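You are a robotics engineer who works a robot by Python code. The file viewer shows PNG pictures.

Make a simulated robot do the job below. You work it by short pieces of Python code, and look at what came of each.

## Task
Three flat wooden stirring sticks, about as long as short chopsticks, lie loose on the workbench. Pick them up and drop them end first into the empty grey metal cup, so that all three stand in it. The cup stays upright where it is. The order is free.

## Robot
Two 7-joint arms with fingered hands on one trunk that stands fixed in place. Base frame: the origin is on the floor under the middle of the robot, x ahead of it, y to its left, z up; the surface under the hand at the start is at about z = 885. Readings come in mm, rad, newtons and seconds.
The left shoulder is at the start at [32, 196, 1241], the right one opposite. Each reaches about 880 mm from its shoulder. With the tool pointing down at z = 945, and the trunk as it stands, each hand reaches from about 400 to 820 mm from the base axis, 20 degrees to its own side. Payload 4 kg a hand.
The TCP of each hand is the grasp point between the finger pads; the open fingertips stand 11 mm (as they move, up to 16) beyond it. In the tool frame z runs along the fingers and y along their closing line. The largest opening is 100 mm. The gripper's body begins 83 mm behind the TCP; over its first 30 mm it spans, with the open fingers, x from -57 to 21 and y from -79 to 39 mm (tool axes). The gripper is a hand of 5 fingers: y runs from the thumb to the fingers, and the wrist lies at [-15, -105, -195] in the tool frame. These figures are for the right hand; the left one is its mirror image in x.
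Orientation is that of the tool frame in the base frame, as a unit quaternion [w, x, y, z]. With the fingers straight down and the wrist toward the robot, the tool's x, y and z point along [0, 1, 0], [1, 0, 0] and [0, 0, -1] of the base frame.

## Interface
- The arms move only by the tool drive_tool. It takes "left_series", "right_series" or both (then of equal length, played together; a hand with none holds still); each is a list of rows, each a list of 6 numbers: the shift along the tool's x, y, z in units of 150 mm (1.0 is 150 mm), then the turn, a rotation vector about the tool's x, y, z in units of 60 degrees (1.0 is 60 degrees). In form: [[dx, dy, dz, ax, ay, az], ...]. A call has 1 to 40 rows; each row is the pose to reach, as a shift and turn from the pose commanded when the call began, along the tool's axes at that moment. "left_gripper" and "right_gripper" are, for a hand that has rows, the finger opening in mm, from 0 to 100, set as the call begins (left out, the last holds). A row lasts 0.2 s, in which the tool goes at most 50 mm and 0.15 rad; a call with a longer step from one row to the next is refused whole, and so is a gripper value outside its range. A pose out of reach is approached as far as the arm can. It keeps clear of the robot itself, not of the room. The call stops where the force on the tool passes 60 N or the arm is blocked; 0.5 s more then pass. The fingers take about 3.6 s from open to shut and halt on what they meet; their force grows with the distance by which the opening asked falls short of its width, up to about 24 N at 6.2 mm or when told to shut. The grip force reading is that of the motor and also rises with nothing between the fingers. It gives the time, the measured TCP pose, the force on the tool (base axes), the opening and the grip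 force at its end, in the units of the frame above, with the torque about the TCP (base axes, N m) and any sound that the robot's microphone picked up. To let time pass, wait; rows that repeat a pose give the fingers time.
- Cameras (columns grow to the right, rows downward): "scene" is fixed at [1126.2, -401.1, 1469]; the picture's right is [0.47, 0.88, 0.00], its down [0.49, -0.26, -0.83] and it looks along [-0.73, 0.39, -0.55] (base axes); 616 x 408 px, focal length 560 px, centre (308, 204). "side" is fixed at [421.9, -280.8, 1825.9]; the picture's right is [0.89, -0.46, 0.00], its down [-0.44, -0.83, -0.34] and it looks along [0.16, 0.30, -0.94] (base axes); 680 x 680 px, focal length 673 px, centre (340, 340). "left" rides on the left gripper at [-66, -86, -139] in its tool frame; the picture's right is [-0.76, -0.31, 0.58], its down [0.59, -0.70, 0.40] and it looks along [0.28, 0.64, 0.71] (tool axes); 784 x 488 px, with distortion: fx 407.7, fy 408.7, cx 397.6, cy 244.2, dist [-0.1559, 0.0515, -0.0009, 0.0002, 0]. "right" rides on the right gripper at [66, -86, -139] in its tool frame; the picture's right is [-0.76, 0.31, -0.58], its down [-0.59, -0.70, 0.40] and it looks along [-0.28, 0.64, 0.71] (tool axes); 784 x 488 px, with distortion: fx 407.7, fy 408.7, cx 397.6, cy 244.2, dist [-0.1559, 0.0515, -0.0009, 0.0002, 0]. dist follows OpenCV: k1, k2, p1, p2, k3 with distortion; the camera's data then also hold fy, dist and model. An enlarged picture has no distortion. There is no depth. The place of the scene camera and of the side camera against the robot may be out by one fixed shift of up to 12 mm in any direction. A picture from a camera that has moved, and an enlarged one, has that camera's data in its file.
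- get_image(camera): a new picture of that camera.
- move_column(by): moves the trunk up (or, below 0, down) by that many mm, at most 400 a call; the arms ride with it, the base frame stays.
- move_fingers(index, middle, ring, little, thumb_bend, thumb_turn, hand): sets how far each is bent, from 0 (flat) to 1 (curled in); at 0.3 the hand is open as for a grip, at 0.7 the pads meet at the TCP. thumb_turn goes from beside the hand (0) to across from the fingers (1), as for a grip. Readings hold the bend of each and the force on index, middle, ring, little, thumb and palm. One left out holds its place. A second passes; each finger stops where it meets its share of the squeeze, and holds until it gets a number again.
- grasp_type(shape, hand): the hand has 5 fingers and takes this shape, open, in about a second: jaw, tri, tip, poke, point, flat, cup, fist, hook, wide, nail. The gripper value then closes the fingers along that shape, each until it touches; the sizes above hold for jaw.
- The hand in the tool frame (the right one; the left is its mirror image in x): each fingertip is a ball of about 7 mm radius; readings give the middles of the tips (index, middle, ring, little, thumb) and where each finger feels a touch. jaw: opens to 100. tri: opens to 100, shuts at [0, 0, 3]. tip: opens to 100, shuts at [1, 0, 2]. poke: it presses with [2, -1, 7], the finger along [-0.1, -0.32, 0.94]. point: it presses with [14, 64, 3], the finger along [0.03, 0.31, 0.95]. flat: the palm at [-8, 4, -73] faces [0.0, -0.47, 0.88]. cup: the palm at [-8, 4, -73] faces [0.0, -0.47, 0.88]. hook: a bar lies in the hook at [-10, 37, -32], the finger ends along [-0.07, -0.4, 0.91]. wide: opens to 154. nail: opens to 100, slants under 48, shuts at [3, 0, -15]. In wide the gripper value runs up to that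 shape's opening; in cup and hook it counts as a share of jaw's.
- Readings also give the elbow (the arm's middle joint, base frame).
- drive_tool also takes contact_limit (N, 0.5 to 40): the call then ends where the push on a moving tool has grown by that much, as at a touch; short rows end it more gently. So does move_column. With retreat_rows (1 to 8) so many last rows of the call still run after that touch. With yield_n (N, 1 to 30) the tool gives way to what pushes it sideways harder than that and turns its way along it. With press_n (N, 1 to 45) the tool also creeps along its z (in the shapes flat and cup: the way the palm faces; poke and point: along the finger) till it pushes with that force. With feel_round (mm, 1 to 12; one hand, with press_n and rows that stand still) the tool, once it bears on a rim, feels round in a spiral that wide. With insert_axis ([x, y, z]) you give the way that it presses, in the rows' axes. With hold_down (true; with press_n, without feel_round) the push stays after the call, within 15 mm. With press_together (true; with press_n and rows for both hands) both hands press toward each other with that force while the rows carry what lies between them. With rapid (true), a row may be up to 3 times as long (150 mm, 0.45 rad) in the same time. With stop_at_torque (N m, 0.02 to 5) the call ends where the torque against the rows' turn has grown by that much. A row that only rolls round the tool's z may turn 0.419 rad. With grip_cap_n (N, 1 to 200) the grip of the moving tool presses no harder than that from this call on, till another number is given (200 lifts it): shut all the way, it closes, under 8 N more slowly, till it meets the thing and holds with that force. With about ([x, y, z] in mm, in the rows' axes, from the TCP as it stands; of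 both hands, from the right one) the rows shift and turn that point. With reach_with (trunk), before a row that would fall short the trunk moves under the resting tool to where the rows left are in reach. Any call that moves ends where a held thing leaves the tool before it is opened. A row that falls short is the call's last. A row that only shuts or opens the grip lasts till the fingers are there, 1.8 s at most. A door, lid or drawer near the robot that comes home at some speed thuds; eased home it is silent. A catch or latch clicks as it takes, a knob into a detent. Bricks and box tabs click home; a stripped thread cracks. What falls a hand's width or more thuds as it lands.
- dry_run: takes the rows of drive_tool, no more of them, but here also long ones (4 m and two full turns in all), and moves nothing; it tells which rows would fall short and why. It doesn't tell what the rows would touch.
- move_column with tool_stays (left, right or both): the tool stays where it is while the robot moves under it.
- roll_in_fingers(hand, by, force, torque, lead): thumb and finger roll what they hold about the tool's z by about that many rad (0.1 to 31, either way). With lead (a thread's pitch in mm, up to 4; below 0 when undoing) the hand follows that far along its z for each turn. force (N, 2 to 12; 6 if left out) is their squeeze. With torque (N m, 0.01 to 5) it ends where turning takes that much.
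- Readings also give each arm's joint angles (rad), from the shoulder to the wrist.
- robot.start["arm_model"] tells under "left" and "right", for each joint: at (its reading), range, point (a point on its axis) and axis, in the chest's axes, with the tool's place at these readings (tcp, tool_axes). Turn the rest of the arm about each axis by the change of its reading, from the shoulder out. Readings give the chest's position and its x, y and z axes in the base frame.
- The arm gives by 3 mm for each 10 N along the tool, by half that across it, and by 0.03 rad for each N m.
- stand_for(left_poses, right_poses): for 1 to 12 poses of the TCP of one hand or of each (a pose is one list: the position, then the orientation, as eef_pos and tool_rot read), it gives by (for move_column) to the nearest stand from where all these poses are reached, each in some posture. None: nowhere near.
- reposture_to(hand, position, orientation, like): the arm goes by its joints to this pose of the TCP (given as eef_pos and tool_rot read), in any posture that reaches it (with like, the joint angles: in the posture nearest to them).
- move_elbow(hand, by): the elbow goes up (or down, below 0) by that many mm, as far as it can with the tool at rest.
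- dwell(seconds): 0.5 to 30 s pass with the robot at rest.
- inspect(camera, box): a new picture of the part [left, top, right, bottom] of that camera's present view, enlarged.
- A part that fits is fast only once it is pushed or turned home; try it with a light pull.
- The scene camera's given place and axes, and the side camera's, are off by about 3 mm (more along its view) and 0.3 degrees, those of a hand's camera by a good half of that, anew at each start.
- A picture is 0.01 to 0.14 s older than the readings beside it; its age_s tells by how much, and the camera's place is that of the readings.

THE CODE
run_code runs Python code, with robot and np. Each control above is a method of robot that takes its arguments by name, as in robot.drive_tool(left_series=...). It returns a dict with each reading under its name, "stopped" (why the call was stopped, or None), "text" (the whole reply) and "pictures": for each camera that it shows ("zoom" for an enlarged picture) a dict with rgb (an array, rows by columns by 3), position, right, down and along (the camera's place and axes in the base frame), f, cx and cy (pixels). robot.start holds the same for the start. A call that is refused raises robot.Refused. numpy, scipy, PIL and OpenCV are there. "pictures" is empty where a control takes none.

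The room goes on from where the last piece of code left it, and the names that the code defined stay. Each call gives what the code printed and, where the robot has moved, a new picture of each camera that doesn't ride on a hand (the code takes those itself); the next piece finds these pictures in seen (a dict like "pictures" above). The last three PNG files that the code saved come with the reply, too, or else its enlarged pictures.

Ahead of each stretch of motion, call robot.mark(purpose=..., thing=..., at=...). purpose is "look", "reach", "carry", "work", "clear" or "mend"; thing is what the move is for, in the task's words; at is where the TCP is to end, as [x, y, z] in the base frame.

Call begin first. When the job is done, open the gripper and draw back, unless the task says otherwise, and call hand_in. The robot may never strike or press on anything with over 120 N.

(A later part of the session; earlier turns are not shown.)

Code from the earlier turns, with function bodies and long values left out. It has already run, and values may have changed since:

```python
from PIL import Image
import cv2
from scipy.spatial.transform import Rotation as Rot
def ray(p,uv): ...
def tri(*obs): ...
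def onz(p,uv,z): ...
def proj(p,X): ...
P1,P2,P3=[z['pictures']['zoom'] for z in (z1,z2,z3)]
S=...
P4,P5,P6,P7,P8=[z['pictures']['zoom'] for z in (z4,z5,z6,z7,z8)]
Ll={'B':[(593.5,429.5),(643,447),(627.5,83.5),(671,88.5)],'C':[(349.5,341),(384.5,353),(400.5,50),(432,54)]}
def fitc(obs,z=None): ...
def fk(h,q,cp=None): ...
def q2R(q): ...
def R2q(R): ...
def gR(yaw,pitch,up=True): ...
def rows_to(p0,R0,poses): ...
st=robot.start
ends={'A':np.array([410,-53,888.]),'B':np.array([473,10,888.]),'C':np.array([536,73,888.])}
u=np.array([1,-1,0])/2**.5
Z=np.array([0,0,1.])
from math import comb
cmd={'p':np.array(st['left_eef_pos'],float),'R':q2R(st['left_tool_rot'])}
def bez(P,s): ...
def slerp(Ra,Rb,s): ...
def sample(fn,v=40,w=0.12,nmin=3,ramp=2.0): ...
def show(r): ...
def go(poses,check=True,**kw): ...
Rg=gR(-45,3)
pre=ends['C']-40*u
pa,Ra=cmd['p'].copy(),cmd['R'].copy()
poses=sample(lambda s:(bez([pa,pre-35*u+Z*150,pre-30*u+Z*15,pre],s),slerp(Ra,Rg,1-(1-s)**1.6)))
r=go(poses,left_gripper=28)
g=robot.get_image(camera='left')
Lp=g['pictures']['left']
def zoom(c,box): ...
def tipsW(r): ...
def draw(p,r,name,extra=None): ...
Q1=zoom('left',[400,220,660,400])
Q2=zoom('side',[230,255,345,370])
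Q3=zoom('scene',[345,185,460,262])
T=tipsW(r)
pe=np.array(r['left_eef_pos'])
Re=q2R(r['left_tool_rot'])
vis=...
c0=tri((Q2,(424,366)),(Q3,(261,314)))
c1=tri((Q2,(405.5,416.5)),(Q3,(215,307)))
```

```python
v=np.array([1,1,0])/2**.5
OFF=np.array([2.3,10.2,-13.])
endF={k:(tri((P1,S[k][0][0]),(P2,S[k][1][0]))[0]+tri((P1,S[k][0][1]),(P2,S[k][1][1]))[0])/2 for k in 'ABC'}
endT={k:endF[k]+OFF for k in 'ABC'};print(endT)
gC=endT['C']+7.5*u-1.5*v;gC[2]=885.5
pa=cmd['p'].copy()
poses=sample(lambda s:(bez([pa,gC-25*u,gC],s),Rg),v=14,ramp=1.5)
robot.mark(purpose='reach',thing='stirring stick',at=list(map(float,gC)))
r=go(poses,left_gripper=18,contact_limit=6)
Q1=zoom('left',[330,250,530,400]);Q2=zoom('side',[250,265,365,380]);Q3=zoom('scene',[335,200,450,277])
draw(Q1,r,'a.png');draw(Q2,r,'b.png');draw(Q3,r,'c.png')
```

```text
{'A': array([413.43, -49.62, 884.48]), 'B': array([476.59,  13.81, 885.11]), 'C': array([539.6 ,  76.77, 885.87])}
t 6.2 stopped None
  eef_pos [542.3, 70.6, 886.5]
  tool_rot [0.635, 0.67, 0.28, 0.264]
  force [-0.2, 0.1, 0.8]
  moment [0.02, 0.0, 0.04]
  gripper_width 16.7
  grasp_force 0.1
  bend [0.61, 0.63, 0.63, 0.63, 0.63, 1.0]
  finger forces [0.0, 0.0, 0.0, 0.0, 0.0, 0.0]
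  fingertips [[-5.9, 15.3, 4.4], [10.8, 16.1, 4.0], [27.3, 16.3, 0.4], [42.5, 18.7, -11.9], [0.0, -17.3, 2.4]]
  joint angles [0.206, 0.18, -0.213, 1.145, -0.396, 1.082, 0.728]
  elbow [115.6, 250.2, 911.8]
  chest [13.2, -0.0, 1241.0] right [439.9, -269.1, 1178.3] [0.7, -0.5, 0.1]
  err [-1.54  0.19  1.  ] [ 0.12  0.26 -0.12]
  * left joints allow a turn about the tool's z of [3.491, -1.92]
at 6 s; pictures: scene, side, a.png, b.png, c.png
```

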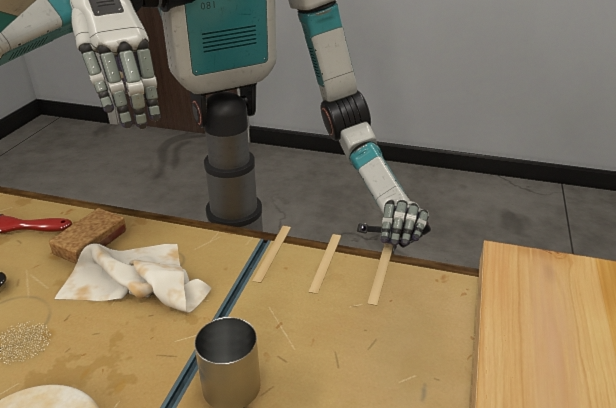

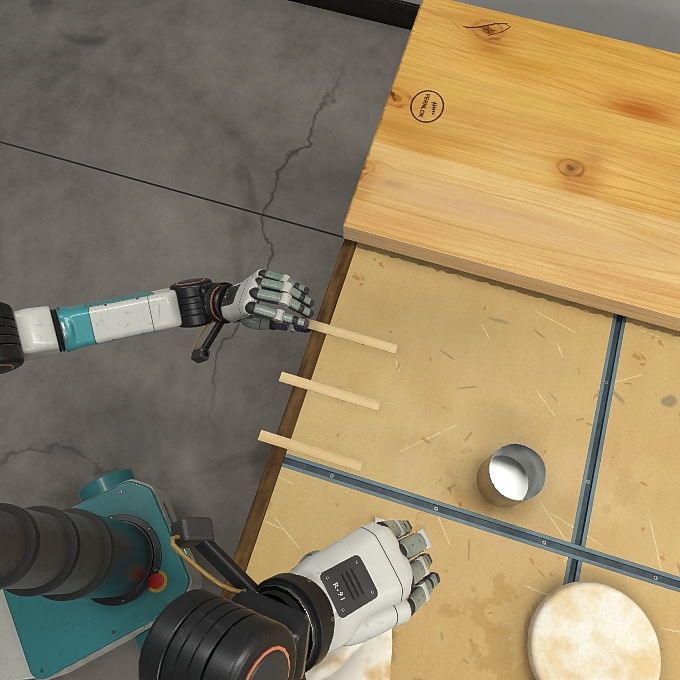

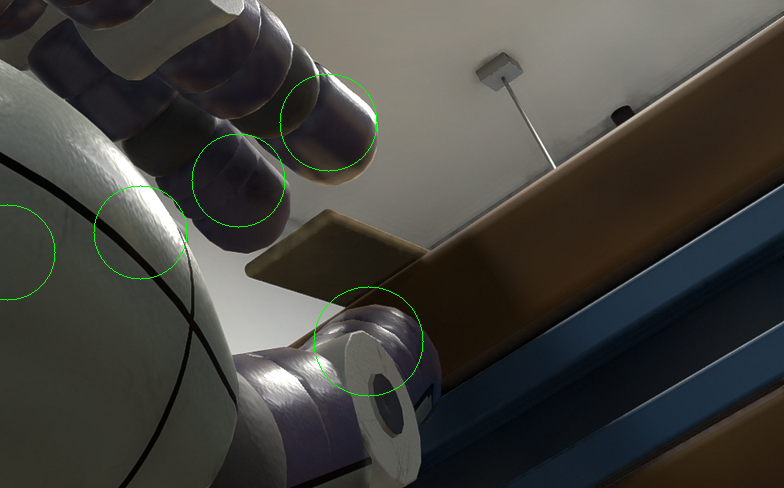

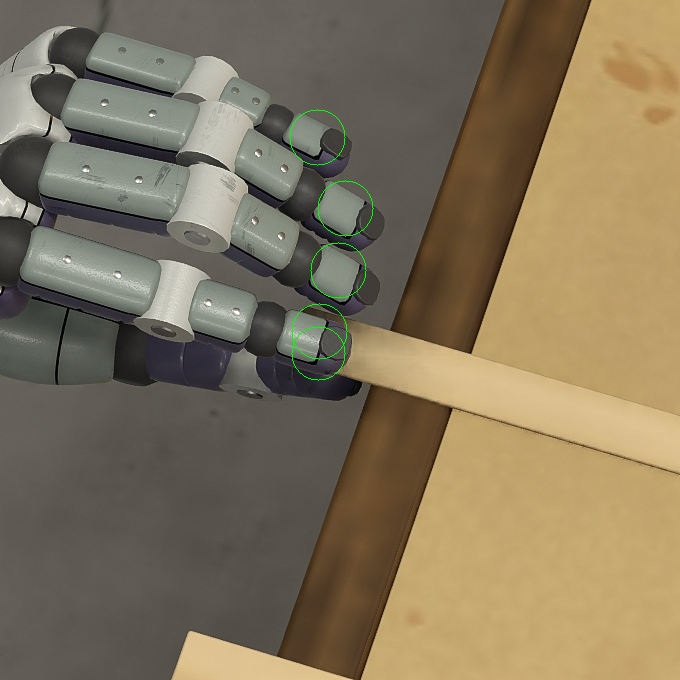

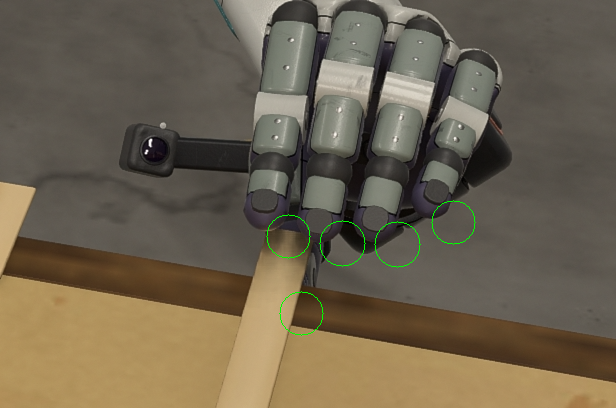

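```python
pe=np.array(r['left_eef_pos']);Re=q2R(r['left_tool_rot'])
for z in (883,884,885,886):
    print(z,[Re.T@(onz(Q1,uv,z)-pe) for uv in ((245,269),(329,210))])
T=tipsW(r)
for i,(a,b) in {0:((325,350),(267,206)),1:((353,291),(320,217)),2:((357,230),(377,212))}.items():
    X,e=tri((Q2,a),(Q3,b));print(i,X,e,'true-fixed',T[i]-X)
print(Re.T@(endT['C']-pe))
```

```text
883 [array([ 8.41, -3.86, -6.85]), array([-5.97, -3.89, -6.96])]
884 [array([ 9.39, -2.76, -5.09]), array([-5.18, -2.8 , -5.2 ])]
885 [array([10.37, -1.66, -3.33]), array([-4.39, -1.7 , -3.44])]
886 [array([11.35, -0.57, -1.57]), array([-3.6 , -0.6 , -1.68])]
0 [539.75  53.84 914.51] [1.0, 1.0] true-fixed [  2.12   8.91 -12.96]
1 [552.78  64.34 915.21] [1.04, 1.04] true-fixed [  0.6   10.52 -12.87]
2 [561.05  78.5  917.2 ] [1.91, 1.91] true-fixed [  1.4   10.61 -14.5 ]
[ 2.48 -0.96 -6.22]
at 6 s; pictures: none, as the robot has not moved
```

```python
robot.mark(purpose='reach',thing='stirring stick',at=list(map(float,gC)))
r=go([(cmd['p'],cmd['R'])],check=False,left_gripper=0,grip_cap_n=12)
print(r['text'])
Q1=zoom('left',[330,250,530,400]);Q2=zoom('side',[250,250,410,410]);Q3=zoom('scene',[310,200,470,310])
draw(Q1,r,'a.png');draw(Q2,r,'b.png');draw(Q3,r,'c.png')
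```

```text
t 7.8 stopped None
  eef_pos [541.9, 70.8, 886.7]
  tool_rot [0.634, 0.671, 0.28, 0.263]
  force [0.7, 0.2, -0.3]
  moment [-0.01, -0.05, -0.03]
  gripper_width 0.0
  grasp_force 11.8
  bend [0.71, 0.72, 0.72, 0.73, 0.71, 1.0]
  finger forces [8.5, 4.4, 0.0, 0.1, 8.3, 0.0]
  fingertips [[-6.1, 5.6, 1.8], [11.5, 1.2, 2.9], [26.7, -0.4, 1.1], [42.9, 1.5, -11.8], [0.0, -4.5, 1.6]]
  joint angles [0.206, 0.18, -0.213, 1.147, -0.394, 1.082, 0.73]
  elbow [116.9, 251.3, 911.5]
  chest [13.1, -0.1, 1241.0] right [439.9, -269.1, 1178.3] [0.2, -0.5, 0.0]
  err [-1.94  0.39  1.2 ] [ 0.3   0.18 -0.13]
  * left_mean force [-0.26, 0.24, 0.16]
  * left_touch [[-4.0, 2.4, 1.6], [6.3, 2.9, -1.0], None, None, [-1.1, 0.5, 1.4]]
  * right_mean force [-0.08, -0.04, -0.02]
  * left joints allow a turn about the tool's z of [3.491, -1.92]
time: 7.8
left_eef_pos: [541.9, 70.8, 886.7]
left_tool_rot: [0.634, 0.671, 0.28, 0.263]
left_force: [0.7, 0.2, -0.3]
left_mean force: [-0.26, 0.24, 0.16]
left_moment: [-0.01, -0.05, -0.03]
left_gripper_width: 0.0
left_grasp_force: 11.8
left_shape: jaw
left_bend: [0.71, 0.72, 0.72, 0.73, 0.71, 1.0]
left_finger forces: [8.5, 4.4, 0.0, 0.1, 8.3, 0.0]
left_fingertips: [[-6.1, 5.6, 1.8], [11.5, 1.2, 2.9], [26.7, -0.4, 1.1], [42.9, 1.5, -11.8], [0.0, -4.5, 1.6]]
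left_touch: [[-4.0, 2.4, 1.6], [6.3, 2.9, -1.0], -, -, [-1.1, 0.5, 1.4]]
left_joint angles: [0.206, 0.18, -0.213, 1.147, -0.394, 1.082, 0.73]
left_elbow: [116.9, 251.3, 911.5]
right_eef_pos: [439.9, -269.1, 1178.3]
right_tool_rot: [0.0, 0.707, 0.707, 0.0]
right_force: [0.2, -0.5, 0.0]
right_mean force: [-0.08, -0.04, -0.02]
right_moment: [-0.01, 0.07, 0.0]
right_gripper_width: 99.9
right_grasp_force: 0.1
right_shape: jaw
right_bend: [0.3, 0.3, 0.3, 0.3, 0.3, 0.98]
right_finger forces: [0.1, 0.1, 0.0, 0.0, 0.0, 0.0]
right_fingertips: [[6.6, 55.3, -0.2], [-10.8, 56.3, 3.4], [-28.0, 57.0, 0.4], [-43.3, 53.2, -21.3], [-0.1, -58.0, 3.0]]
right_joint angles: [1.134, 1.122, -0.525, 2.244, 1.23, -1.791, 0.848]
right_elbow: [187.4, -498.0, 1188.9]
left joints allow a turn about the tool's z of: [3.491, -1.92]
trunk travel left (down, up): [-439.0, 308.0]
chest position: [13.1, -0.1, 1241.0]
chest axes: [[0.9992, 0.0001, -0.0409], [-0.0001, 1.0, 0.0001], [0.0409, -0.0001, 0.9992]]
at 8 s; pictures: scene, side, a.png, b.png, c.png
```

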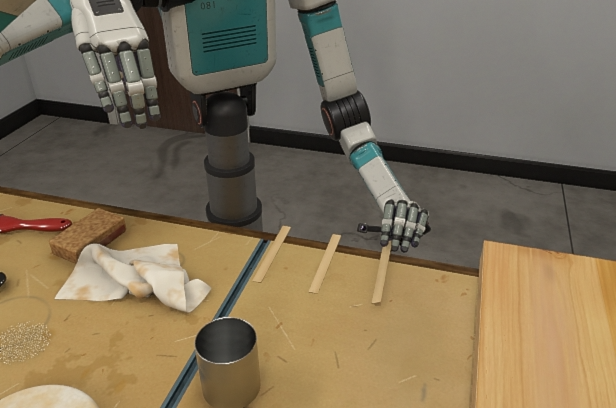

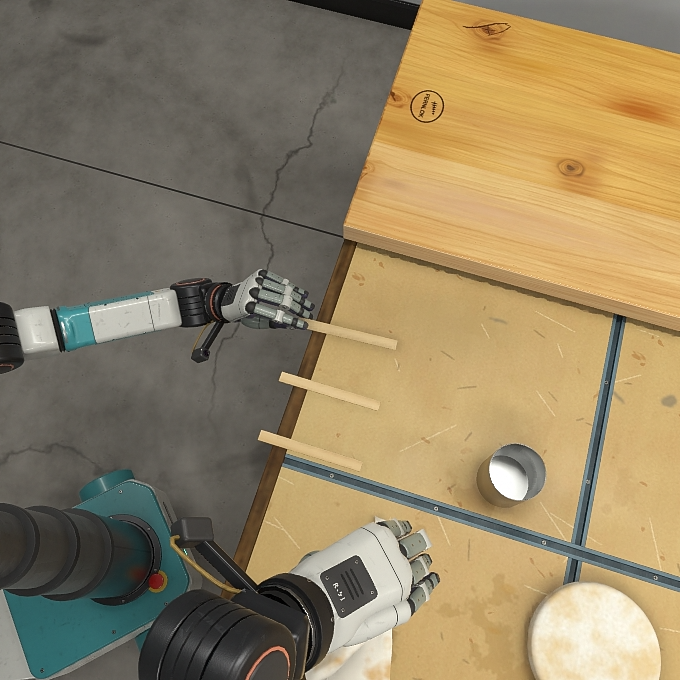

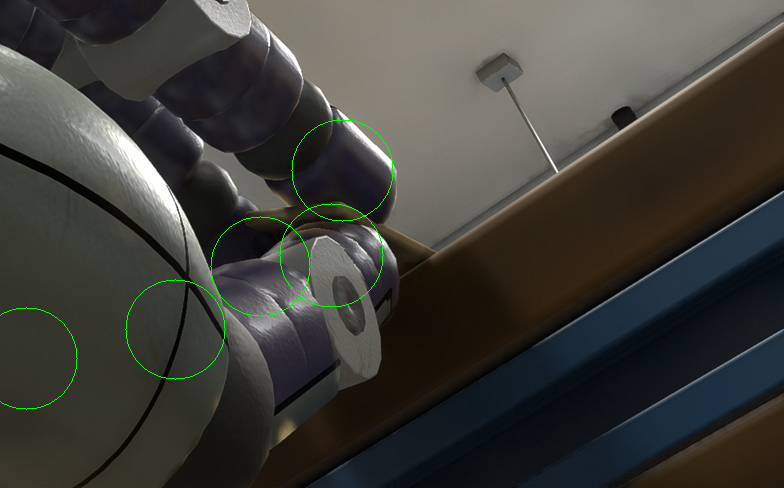

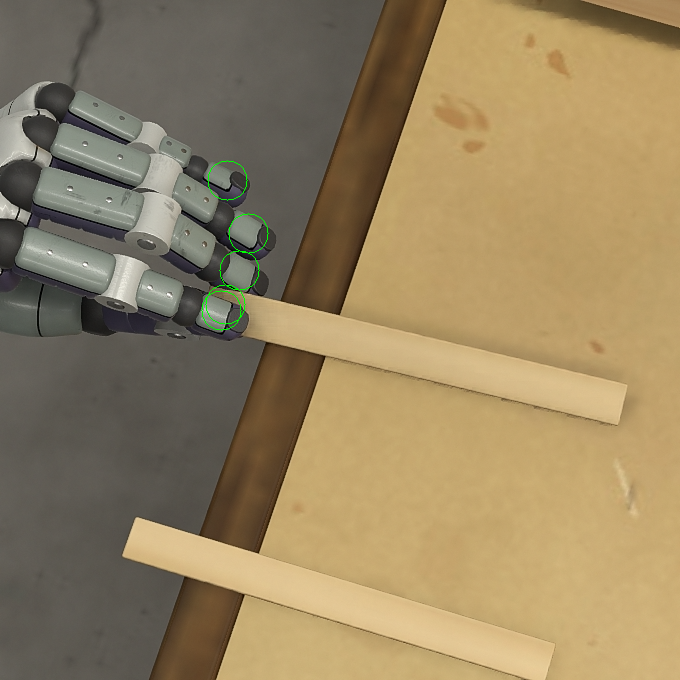

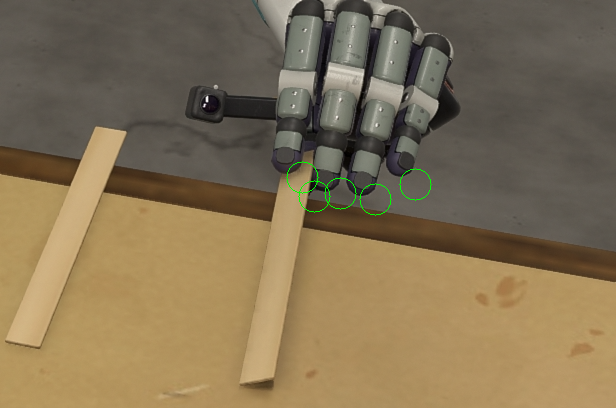

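```python
pa=cmd['p'].copy();pb=pa+Z*40
poses=sample(lambda s:(bez([pa,pb],s),slerp(Rg,gR(-45,7),s*s)),v=16,ramp=1.5)
robot.mark(purpose='carry',thing='stirring stick',at=list(map(float,pb)))
r=go(poses)
Q1=zoom('left',[330,250,630,470]);Q2=zoom('side',[250,240,430,420]);Q3=zoom('scene',[300,175,495,305])
draw(Q1,r,'a.png');draw(Q2,r,'b.png');draw(Q3,r,'c.png')
```

```text
t 9.0 stopped None
  eef_pos [542.7, 70.5, 926.1]
  tool_rot [0.611, 0.692, 0.288, 0.255]
  force [0.0, -0.6, 0.1]
  moment [-0.03, -0.01, 0.01]
  gripper_width 2.8
  grasp_force 11.8
  bend [0.71, 0.72, 0.72, 0.73, 0.71, 1.0]
  finger forces [8.5, 5.0, 0.0, 0.0, 9.5, 0.0]
  fingertips [[-6.1, 5.6, 1.8], [11.5, 1.2, 2.9], [26.7, -0.4, 1.1], [42.9, 1.5, -11.8], [0.0, -4.5, 1.6]]
  joint angles [0.152, 0.255, -0.241, 1.398, -0.422, 0.859, 0.827]
  elbow [100.1, 275.5, 914.4]
  chest [13.2, -0.0, 1241.0] right [440.0, -269.1, 1178.3] [0.6, -0.3, 0.4]
  err [-1.14  0.09  0.6 ] [0.09 0.25 0.03]
  * left_touch [[-3.2, 1.9, 0.6], [6.1, 2.5, -0.1], None, None, [-0.6, -0.5, 2.1]]
  * left joints allow a turn about the tool's z of [3.665, -1.745]
at 9 s; pictures: scene, side, a.png, b.png, c.png
```

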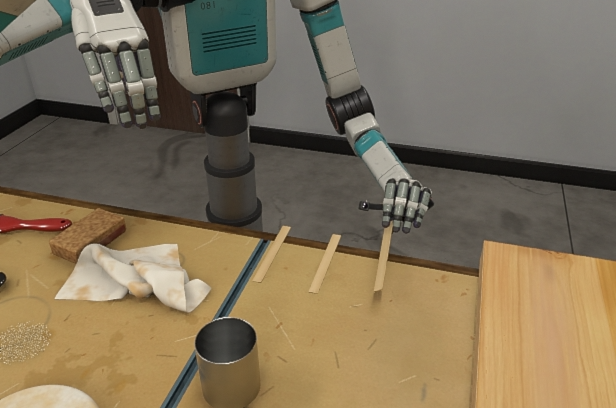

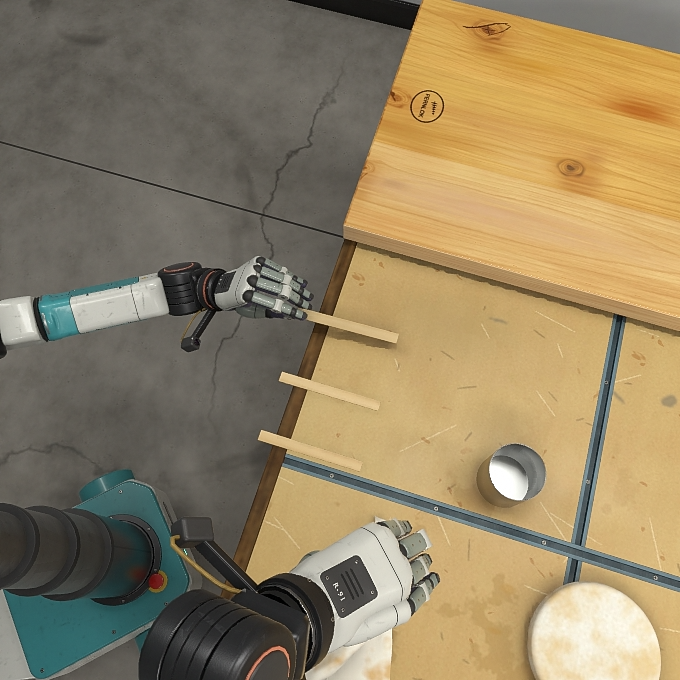

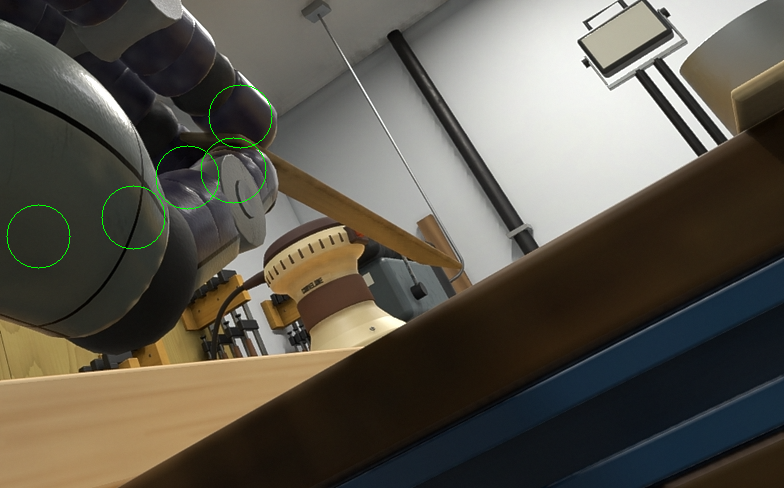

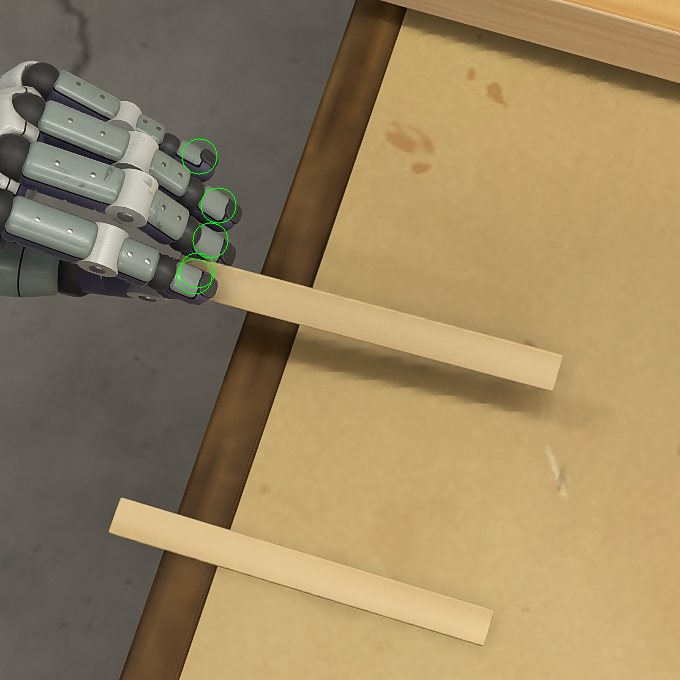

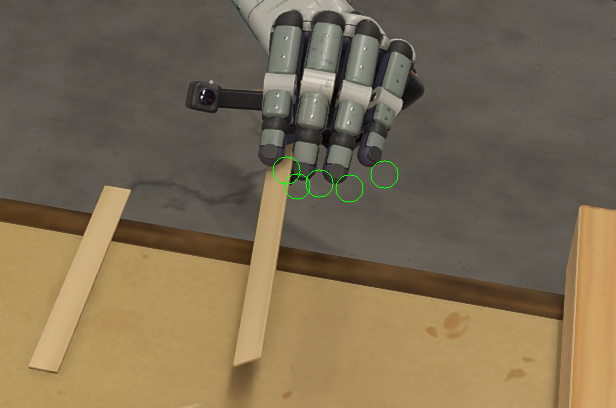

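```python
pe=np.array(r['left_eef_pos']);Re=q2R(r['left_tool_rot'])
a=tri((Q2,(562,355)),(Q3,(261,357)));b=tri((Q2,(553,390)),(Q3,(234,366)));print(a,b)
tipT=Re.T@((a[0]+b[0])/2+OFF+Z*2-pe);print(tipT)
cup=np.array([680.5,-262,969.])
HP={'wrist':([15,-105,-195],48),'flange':([15,-68,-154],42),'cam':([-66,-86,-139],28),'thb':([-5,-40,-60],22),'thumb':([0,-15,-15],12)}
RH=[(np.array(x),rr) for x,rr in (([495,-262,1178],10),([382,-269,1175],12),([480,-262,1230],20),([400,-255,1230],25),([354,-204,1319],28),([430,-270,1270],40),([335,-284,1373],48))]
def clear(poses,tip=None):
    out={}
    for p,R in poses:
        for n,(x,rad) in HP.items():
            X=p+R@np.array(x);du=463/2**.5-X@u;dz=X[2]-887
            c=(np.hypot(max(du,0),max(dz,0)))-rad
            out[n]=min(out.get(n,1e9),c)
            out['rh']=min(out.get('rh',1e9),min(np.linalg.norm(X-y)-rr-rad for y,rr in RH))
        if tip is not None:
            X=p+R@tip;out['tip_table']=min(out.get('tip_table',1e9),X[2]-885)
            out['tip_cup']=min(out.get('tip_cup',1e9),np.hypot(max(np.linalg.norm(X[:2]-cup[:2])-36,0),max(X[2]-cup[2],0)))
    return {k:round(float(x)) for k,x in out.items()}
Rd=gR(-52,72);ud=gR(-52,0)[:,2]
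tip1=cup+Z*25-ud*8
pd=tip1-Rd@tipT;print(pd,Rd@tipT)
pa,Ra=cmd['p'].copy(),cmd['R'].copy()
fn=lambda s:(bez([pa,pa+Z*130,pd-ud*150+Z*15,pd],s),slerp(Ra,Rd,s))
poses=sample(fn,v=40,w=0.11);print(len(poses),clear([fn(s) for s in np.linspace(0,1,60)],tipT))
print(robot.dry_run(left_series=rows_to(cmd['p'],cmd['R'],poses))['text'])
```

```text
(array([649.33, -26.55, 927.79]), [0.65, 0.65]) (array([641.4 , -35.1 , 919.69]), [0.51, 0.51])
[  9.19   3.86 139.29]
[ 639.58 -224.55 1125.28] [  36.    -31.15 -131.28]
13 {'wrist': 151, 'rh': 52, 'flange': 112, 'cam': 113, 'thb': 35, 'thumb': 15, 'tip_table': 27, 'tip_cup': 25}
every row is in reach
left fingertips at the last pose, as now bent (base frame): [[638.0, -233.0, 1126.0], [649.0, -219.0, 1123.0], [661.0, -208.0, 1125.0], [672.0, -197.0, 1139.0], [637.0, -222.0, 1124.0]]
at 9 s; pictures: scene, side
```

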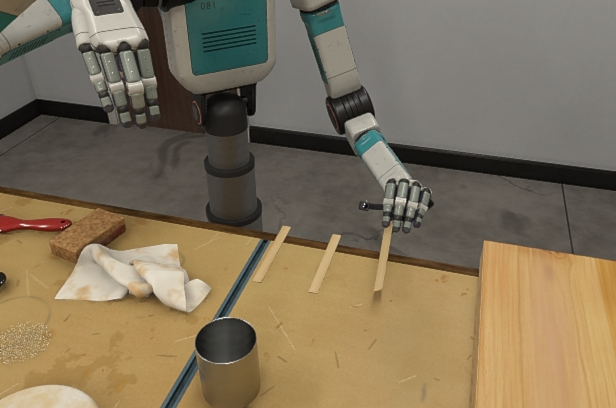

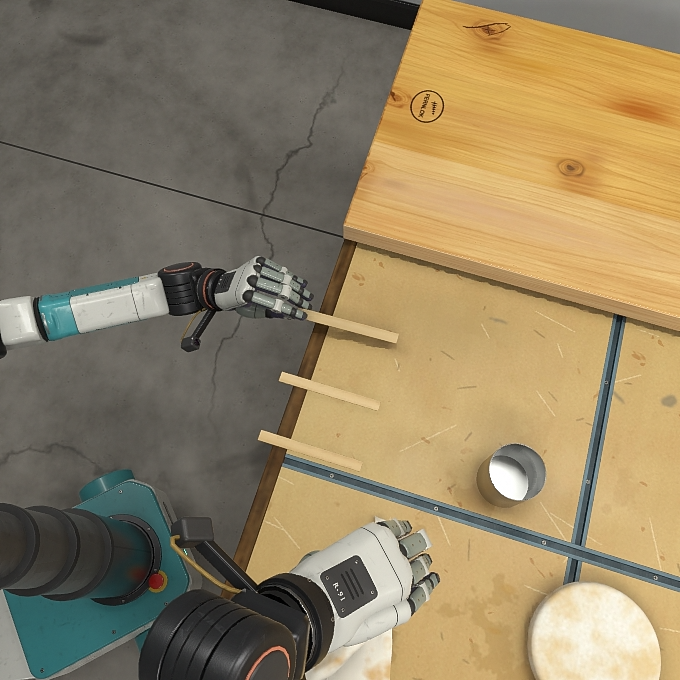

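```python
poses=sample(fn,v=36,w=0.10,ramp=2.5)
robot.mark(purpose='carry',thing='stirring stick',at=list(map(float,pd)))
r=go(poses)
def cupviews(r):
    global Q1,Q2,Q3
    Q1=zoom('right',[230,60,470,260]);Q2=zoom('side',[430,390,570,530]);Q3=zoom('scene',[110,170,400,408])
    for p,n in ((Q1,'a.png'),(Q2,'b.png'),(Q3,'c.png')): Image.fromarray(p['rgb']).save(n)
cupviews(r)
```

```text
t 12.6 stopped None
  eef_pos [637.8, -224.2, 1125.0]
  tool_rot [0.145, 0.934, 0.323, 0.049]
  force [0.0, 0.5, -0.6]
  moment [0.0, -0.02, 0.02]
  gripper_width 0.0
  grasp_force 12.0
  bend [0.71, 0.72, 0.72, 0.73, 0.71, 1.0]
  finger forces [10.5, 5.3, 0.1, 0.1, 11.4, 0.1]
  fingertips [[-5.9, 4.1, 1.0], [11.5, 1.2, 2.9], [26.7, -0.4, 1.1], [42.9, 1.5, -11.8], [0.9, -5.0, 2.0]]
  joint angles [1.892, -0.016, -1.939, 1.096, 1.78, -0.445, 0.264]
  elbow [364.3, 160.1, 1327.7]
  chest [13.2, -0.0, 1240.9] right [440.0, -269.6, 1178.0] [0.0, 0.6, 0.9]
  err [-1.78  0.35 -0.28] [ 0.39 -0.08 -0.17]
  * left_touch [[-3.0, 1.4, 1.6], [6.4, 1.7, -0.2], None, None, [-1.5, -2.2, 2.1]]
  * left joints allow a turn about the tool's z of [0.0, 0.0]
at 13 s; pictures: scene, side, a.png, b.png, c.png
```

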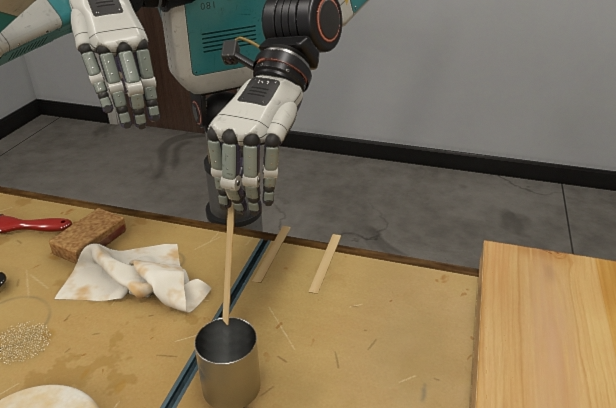

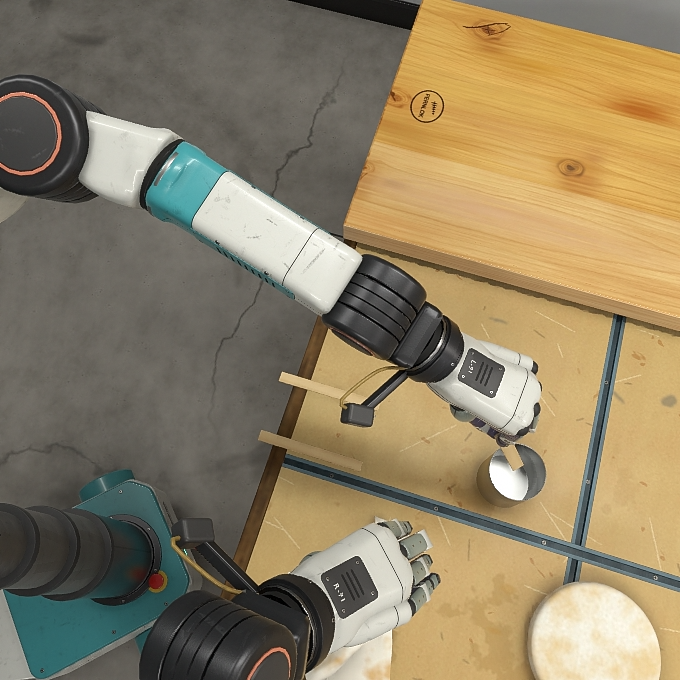

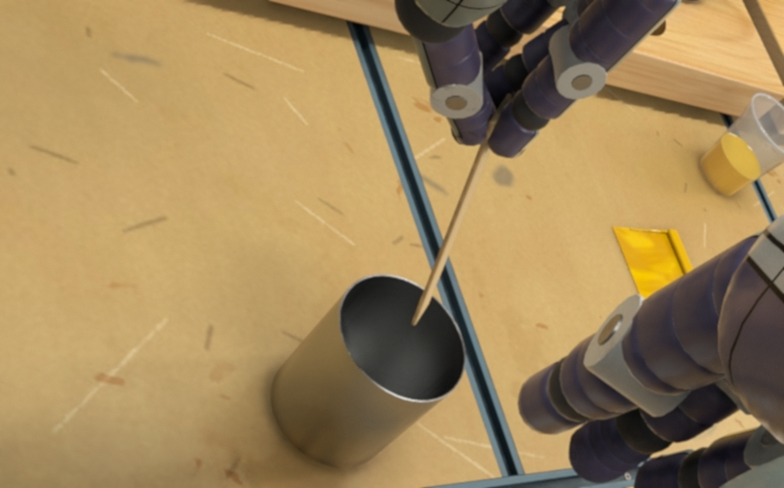

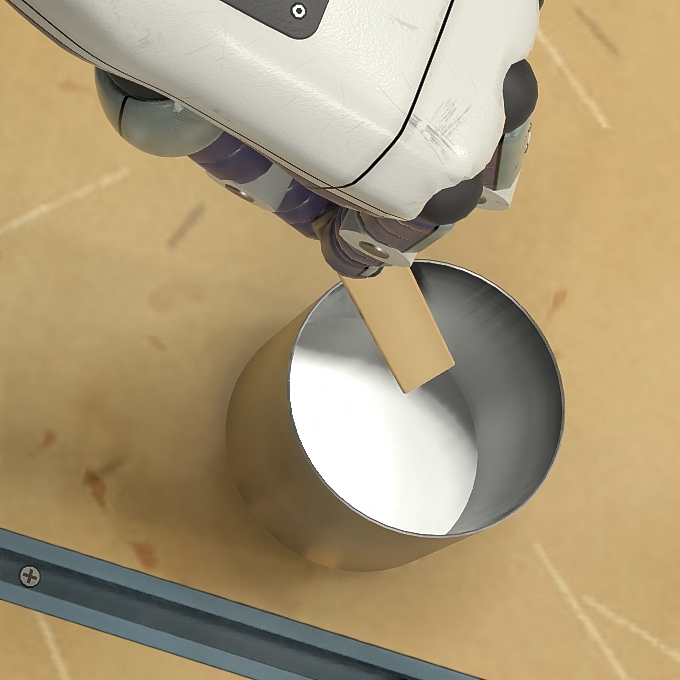

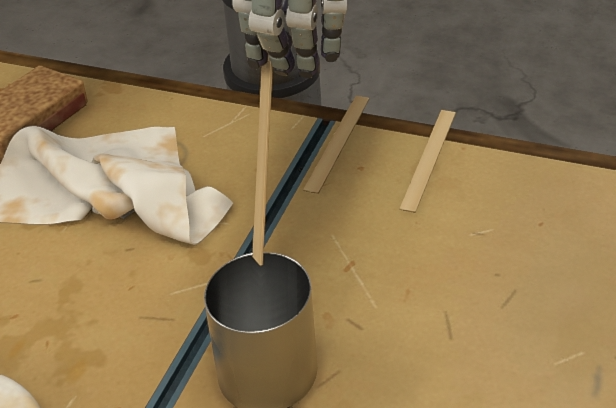

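```python
cupF=np.array([678.6,-270.1,976.8])
a=tri((Q2,(455,364)),(Q3,(262,265)));b=tri((Q2,(406,393)),(Q3,(253,257)));print(a,b)
tf=(a[0]+b[0])/2;rel=tf-cupF;print('tip rel cup',rel)
pe=np.array(r['left_eef_pos']);sv=cup+rel-pe;print('stick vec',sv,np.linalg.norm(sv))
assert np.linalg.norm(rel[:2])<22 and 10<rel[2]<40
want=ud*10-Z*66
pa=cmd['p'].copy();pb=pa+want-rel;print(pb)
poses=sample(lambda s:(bez([pa,pb],s),Rd),v=24,ramp=2)
robot.mark(purpose='carry',thing='stirring stick',at=list(map(float,pb)))
r=go(poses)
cupviews(r)
```

```text
(array([ 681.81, -266.76, 1002.19]), [0.34, 0.34]) (array([ 668.12, -267.65,  998.02]), [0.23, 0.23])
tip rel cup [-3.64  2.89 23.3 ]
stick vec [  39.06  -34.91 -132.7 ] 142.6640366364077
[ 649.37 -235.32 1035.97]
t 14.7 stopped None
  eef_pos [649.0, -237.5, 1035.8]
  tool_rot [0.148, 0.934, 0.322, 0.052]
  force [-0.3, 0.6, 0.1]
  moment [-0.02, 0.02, -0.01]
  gripper_width 0.0
  grasp_force 12.3
  bend [0.71, 0.73, 0.72, 0.73, 0.71, 1.0]
  finger forces [10.1, 0.0, 0.1, 0.1, 11.3, 0.0]
  fingertips [[-5.9, 4.1, 1.0], [10.5, -0.2, 1.3], [26.7, -0.4, 1.1], [42.9, 1.5, -11.8], [0.3, -5.7, 1.5]]
  joint angles [1.642, -0.047, -1.812, 0.998, 1.494, -0.44, 0.283]
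  elbow [374.6, 150.9, 1243.9]
  chest [13.2, -0.2, 1241.3] right [440.1, -269.7, 1177.8] [-0.3, 1.0, 0.3]
  err [-0.37 -2.18 -0.17] [-0.04  0.12 -0.02]
  * left_touch [[-3.7, 1.2, 0.6], None, None, None, [-1.7, -1.7, 2.0]]
  * left joints allow a turn about the tool's z of [0.0, 0.0]
at 15 s; pictures: scene, side, a.png, b.png, c.png
```

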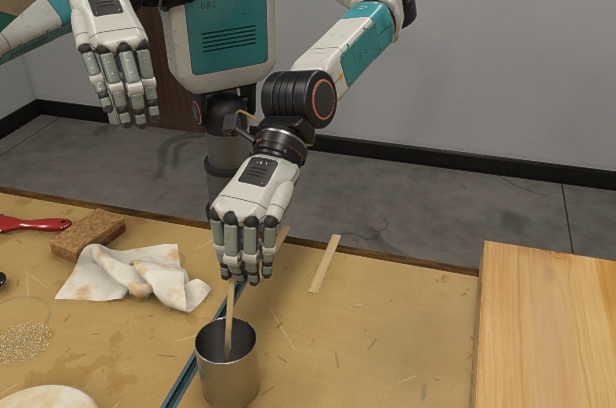

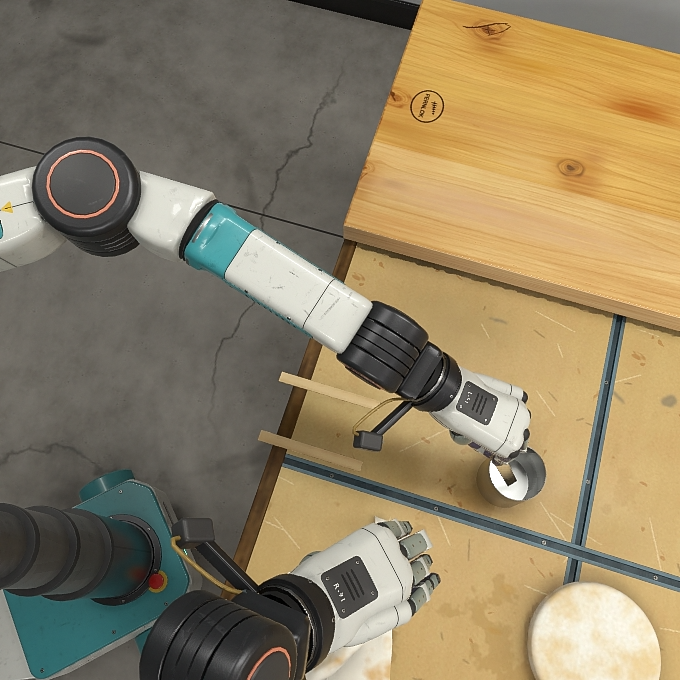

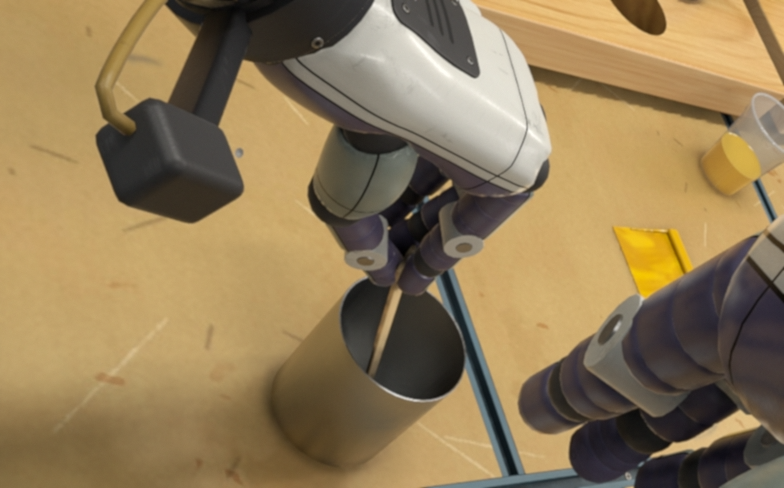

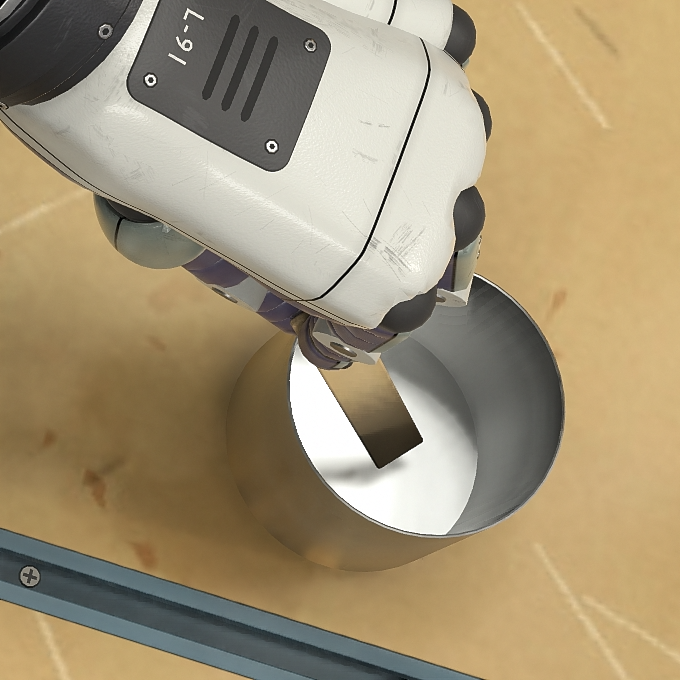

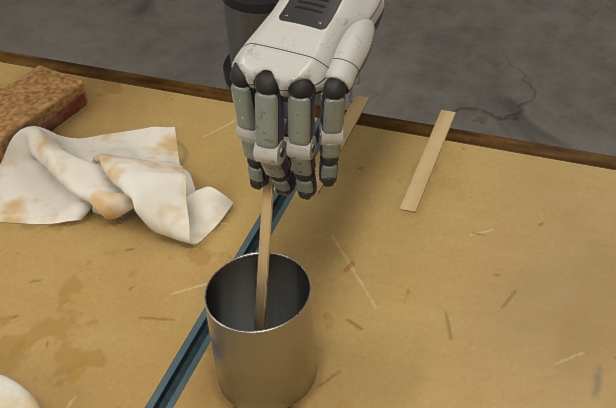

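```python
robot.mark(purpose='clear',thing='stirring stick',at=list(map(float,cmd['p'])))
r=go([(cmd['p'],cmd['R'])],check=False,left_gripper=22)
cupviews(r)
```

```text
t 16.4 stopped None
  eef_pos [649.1, -237.3, 1035.6]
  tool_rot [0.148, 0.934, 0.322, 0.052]
  force [-0.1, -0.1, 0.3]
  moment [0.0, 0.0, -0.01]
  gripper_width 21.3
  grasp_force 0.0
  bend [0.61, 0.61, 0.61, 0.61, 0.61, 1.0]
  finger forces [0.1, 0.0, 0.0, 0.0, 0.0, 0.1]
  fingertips [[-5.8, 17.9, 3.5], [10.7, 17.4, 4.0], [27.1, 19.2, 0.0], [43.7, 20.3, -10.3], [-0.3, -18.9, 3.2]]
  joint angles [1.641, -0.047, -1.812, 0.997, 1.494, -0.44, 0.281]
  elbow [374.6, 150.9, 1243.9]
  chest [13.3, -0.2, 1241.3] right [440.4, -269.1, 1178.8] [0.5, 0.7, -0.4]
  err [-0.27 -1.98 -0.37] [-0.04  0.12 -0.02]
  * left_mean force [0.01, -0.09, 0.08]
  * right_mean force [-0.14, 0.03, 0.09]
  * left joints allow a turn about the tool's z of [0.0, 0.0]
at 16 s; pictures: scene, side, a.png, b.png, c.png
```

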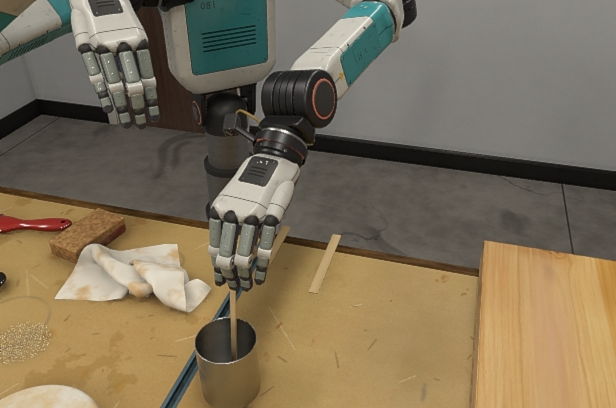

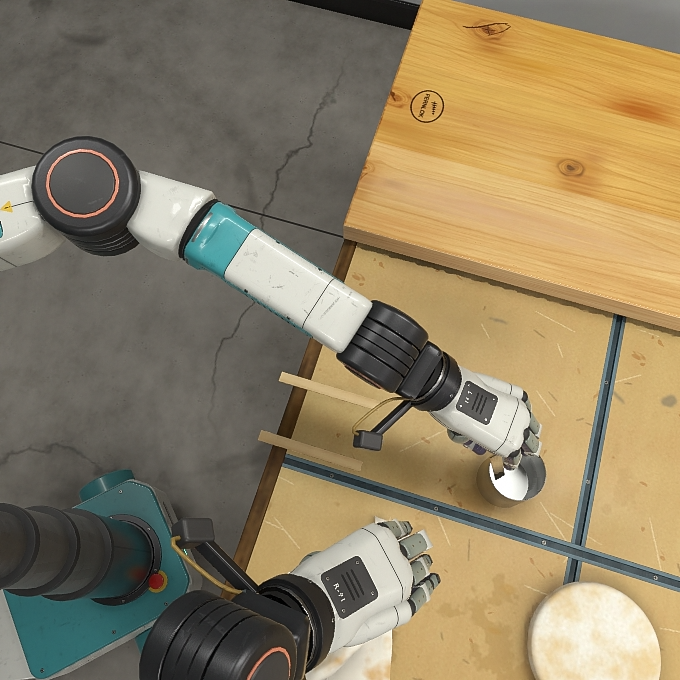

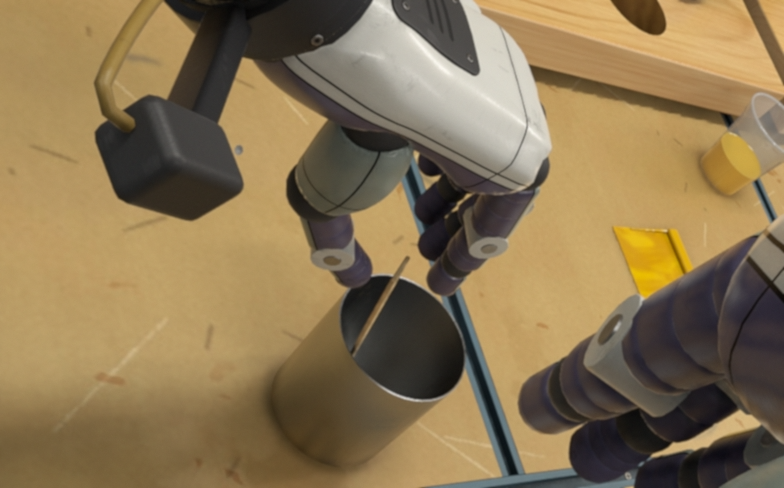

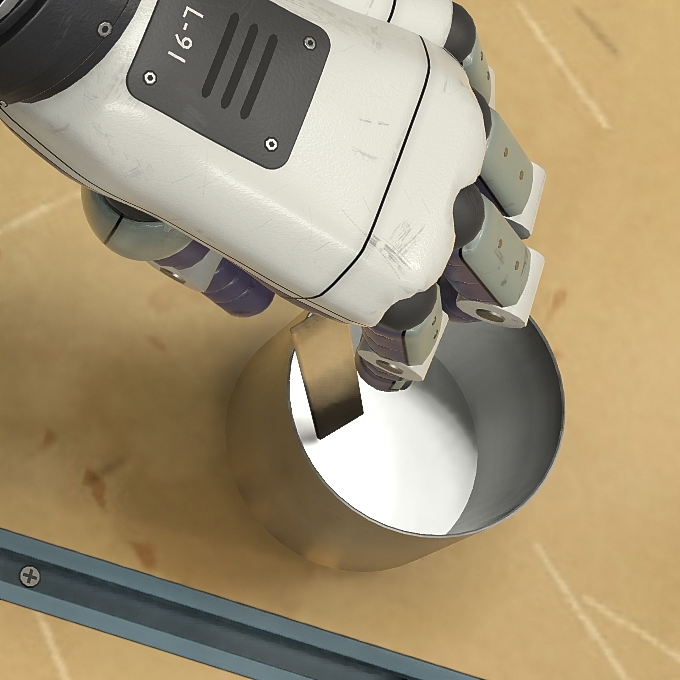

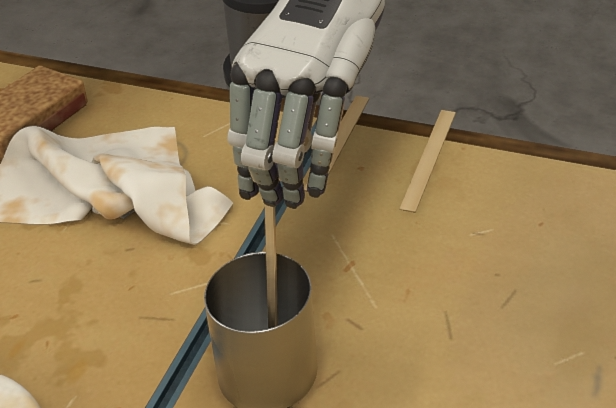

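```python
def sample2(fn,vf,w=0.12,ramp=1.5):
    ss=np.linspace(0,1,801);ps=[fn(s) for s in ss]
    dl=np.array([np.linalg.norm(b[0]-a[0]) for a,b in zip(ps,ps[1:])]);A=np.cumsum(dl)
    d=[max(l/vf(x,A[-1]-x),Rot.from_matrix(a[1].T@b[1]).magnitude()/w) for a,b,l,x in zip(ps,ps[1:],dl,A)]
    L=np.r_[0,np.cumsum(d)];n=int(np.ceil(L[-1]+ramp))
    t=np.arange(n)+.5;sp=np.minimum(1,np.minimum(t,n-t)/ramp);c=np.cumsum(sp)/sp.sum()*L[-1]
    return [fn(np.interp(x,L,ss)) for x in c]
def sm(s,a,b):
    t=np.clip((s-a)/(b-a),0,1);return t*t*(3-2*t)
def plan_reach(k):
    g=endT[k]+8*u-1*v;g[2]=885.5
    pa,Ra=cmd['p'].copy(),cmd['R'].copy();pre=g-30*u
    P=[pa,pa+Z*90-ud*15,pa+Z*70-ud*120,pre-70*u+Z*110,pre-60*u,pre-25*u,pre]
    def fn(s):
        if s<.9:
            t=s/.9;return bez(P,t),slerp(Ra,Rg,sm(t,.08,.85))
        return pre+(g-pre)*(s-.9)/.1,Rg
    poses=sample2(fn,lambda a,b:min(42,16+a*.5,9+max(b-30,0)*.35),w=0.125)
    return g,poses,fn
gB,poses,fn=plan_reach('B')
print(len(poses),clear([fn(s) for s in np.linspace(0,.9,80)]))
for p,R in poses: print(p,round((p-gB)@u,1),round(np.degrees(np.arcsin(-R[2,2])),1))
print(robot.dry_run(left_series=rows_to(cmd['p'],cmd['R'],poses))['text'])
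print(tri((Q1,(407,257)),(Q3,(269,205))))
```

```text
20 {'wrist': 174, 'rh': 55, 'flange': 138, 'cam': 137, 'thb': 62, 'thumb': 26}
[ 648.67 -234.42 1041.63] 289.2 72.0
[ 642.5  -226.49 1063.42] 279.2 72.0
[ 622.68 -200.78 1081.32] 247.0 70.6
[ 597.68 -168.11 1081.67] 206.3 66.2
[ 573.21 -135.96 1073.27] 166.2 60.9
[ 549.59 -104.76 1060.11] 127.5 55.0
[ 526.83  -74.55 1043.54] 90.0 48.7
[ 505.03  -45.42 1024.07] 54.0 41.9
[ 485.36  -18.93 1002.89] 21.3 34.9
[468.53   4.03 980.92] -6.8 27.9
[454.77  23.2  958.37] -30.1 20.9
[444.62  38.03 935.25] -47.7 13.8
[439.6   46.91 911.07] -57.6 6.9
[444.02  44.61 891.93] -52.8 3.0
[453.39  35.59 886.  ] -39.8 3.0
[460.68  28.31 885.5 ] -29.5 3.0
[466.94  22.05 885.5 ] -20.7 3.0
[473.2   15.79 885.5 ] -11.8 3.0
[479.46   9.54 885.5 ] -3.0 3.0
[481.54   7.45 885.5 ] -0.0 3.0
every row is in reach
left fingertips at the last pose, as now bent (base frame): [[480.0, 0.0, 904.0], [492.0, 12.0, 904.0], [500.0, 26.0, 905.0], [504.0, 45.0, 907.0], [482.0, 6.0, 867.0]]
(array([ 661.22, -243.54, 1031.59]), [7.03, 7.03])
at 16 s; pictures: scene, side
```

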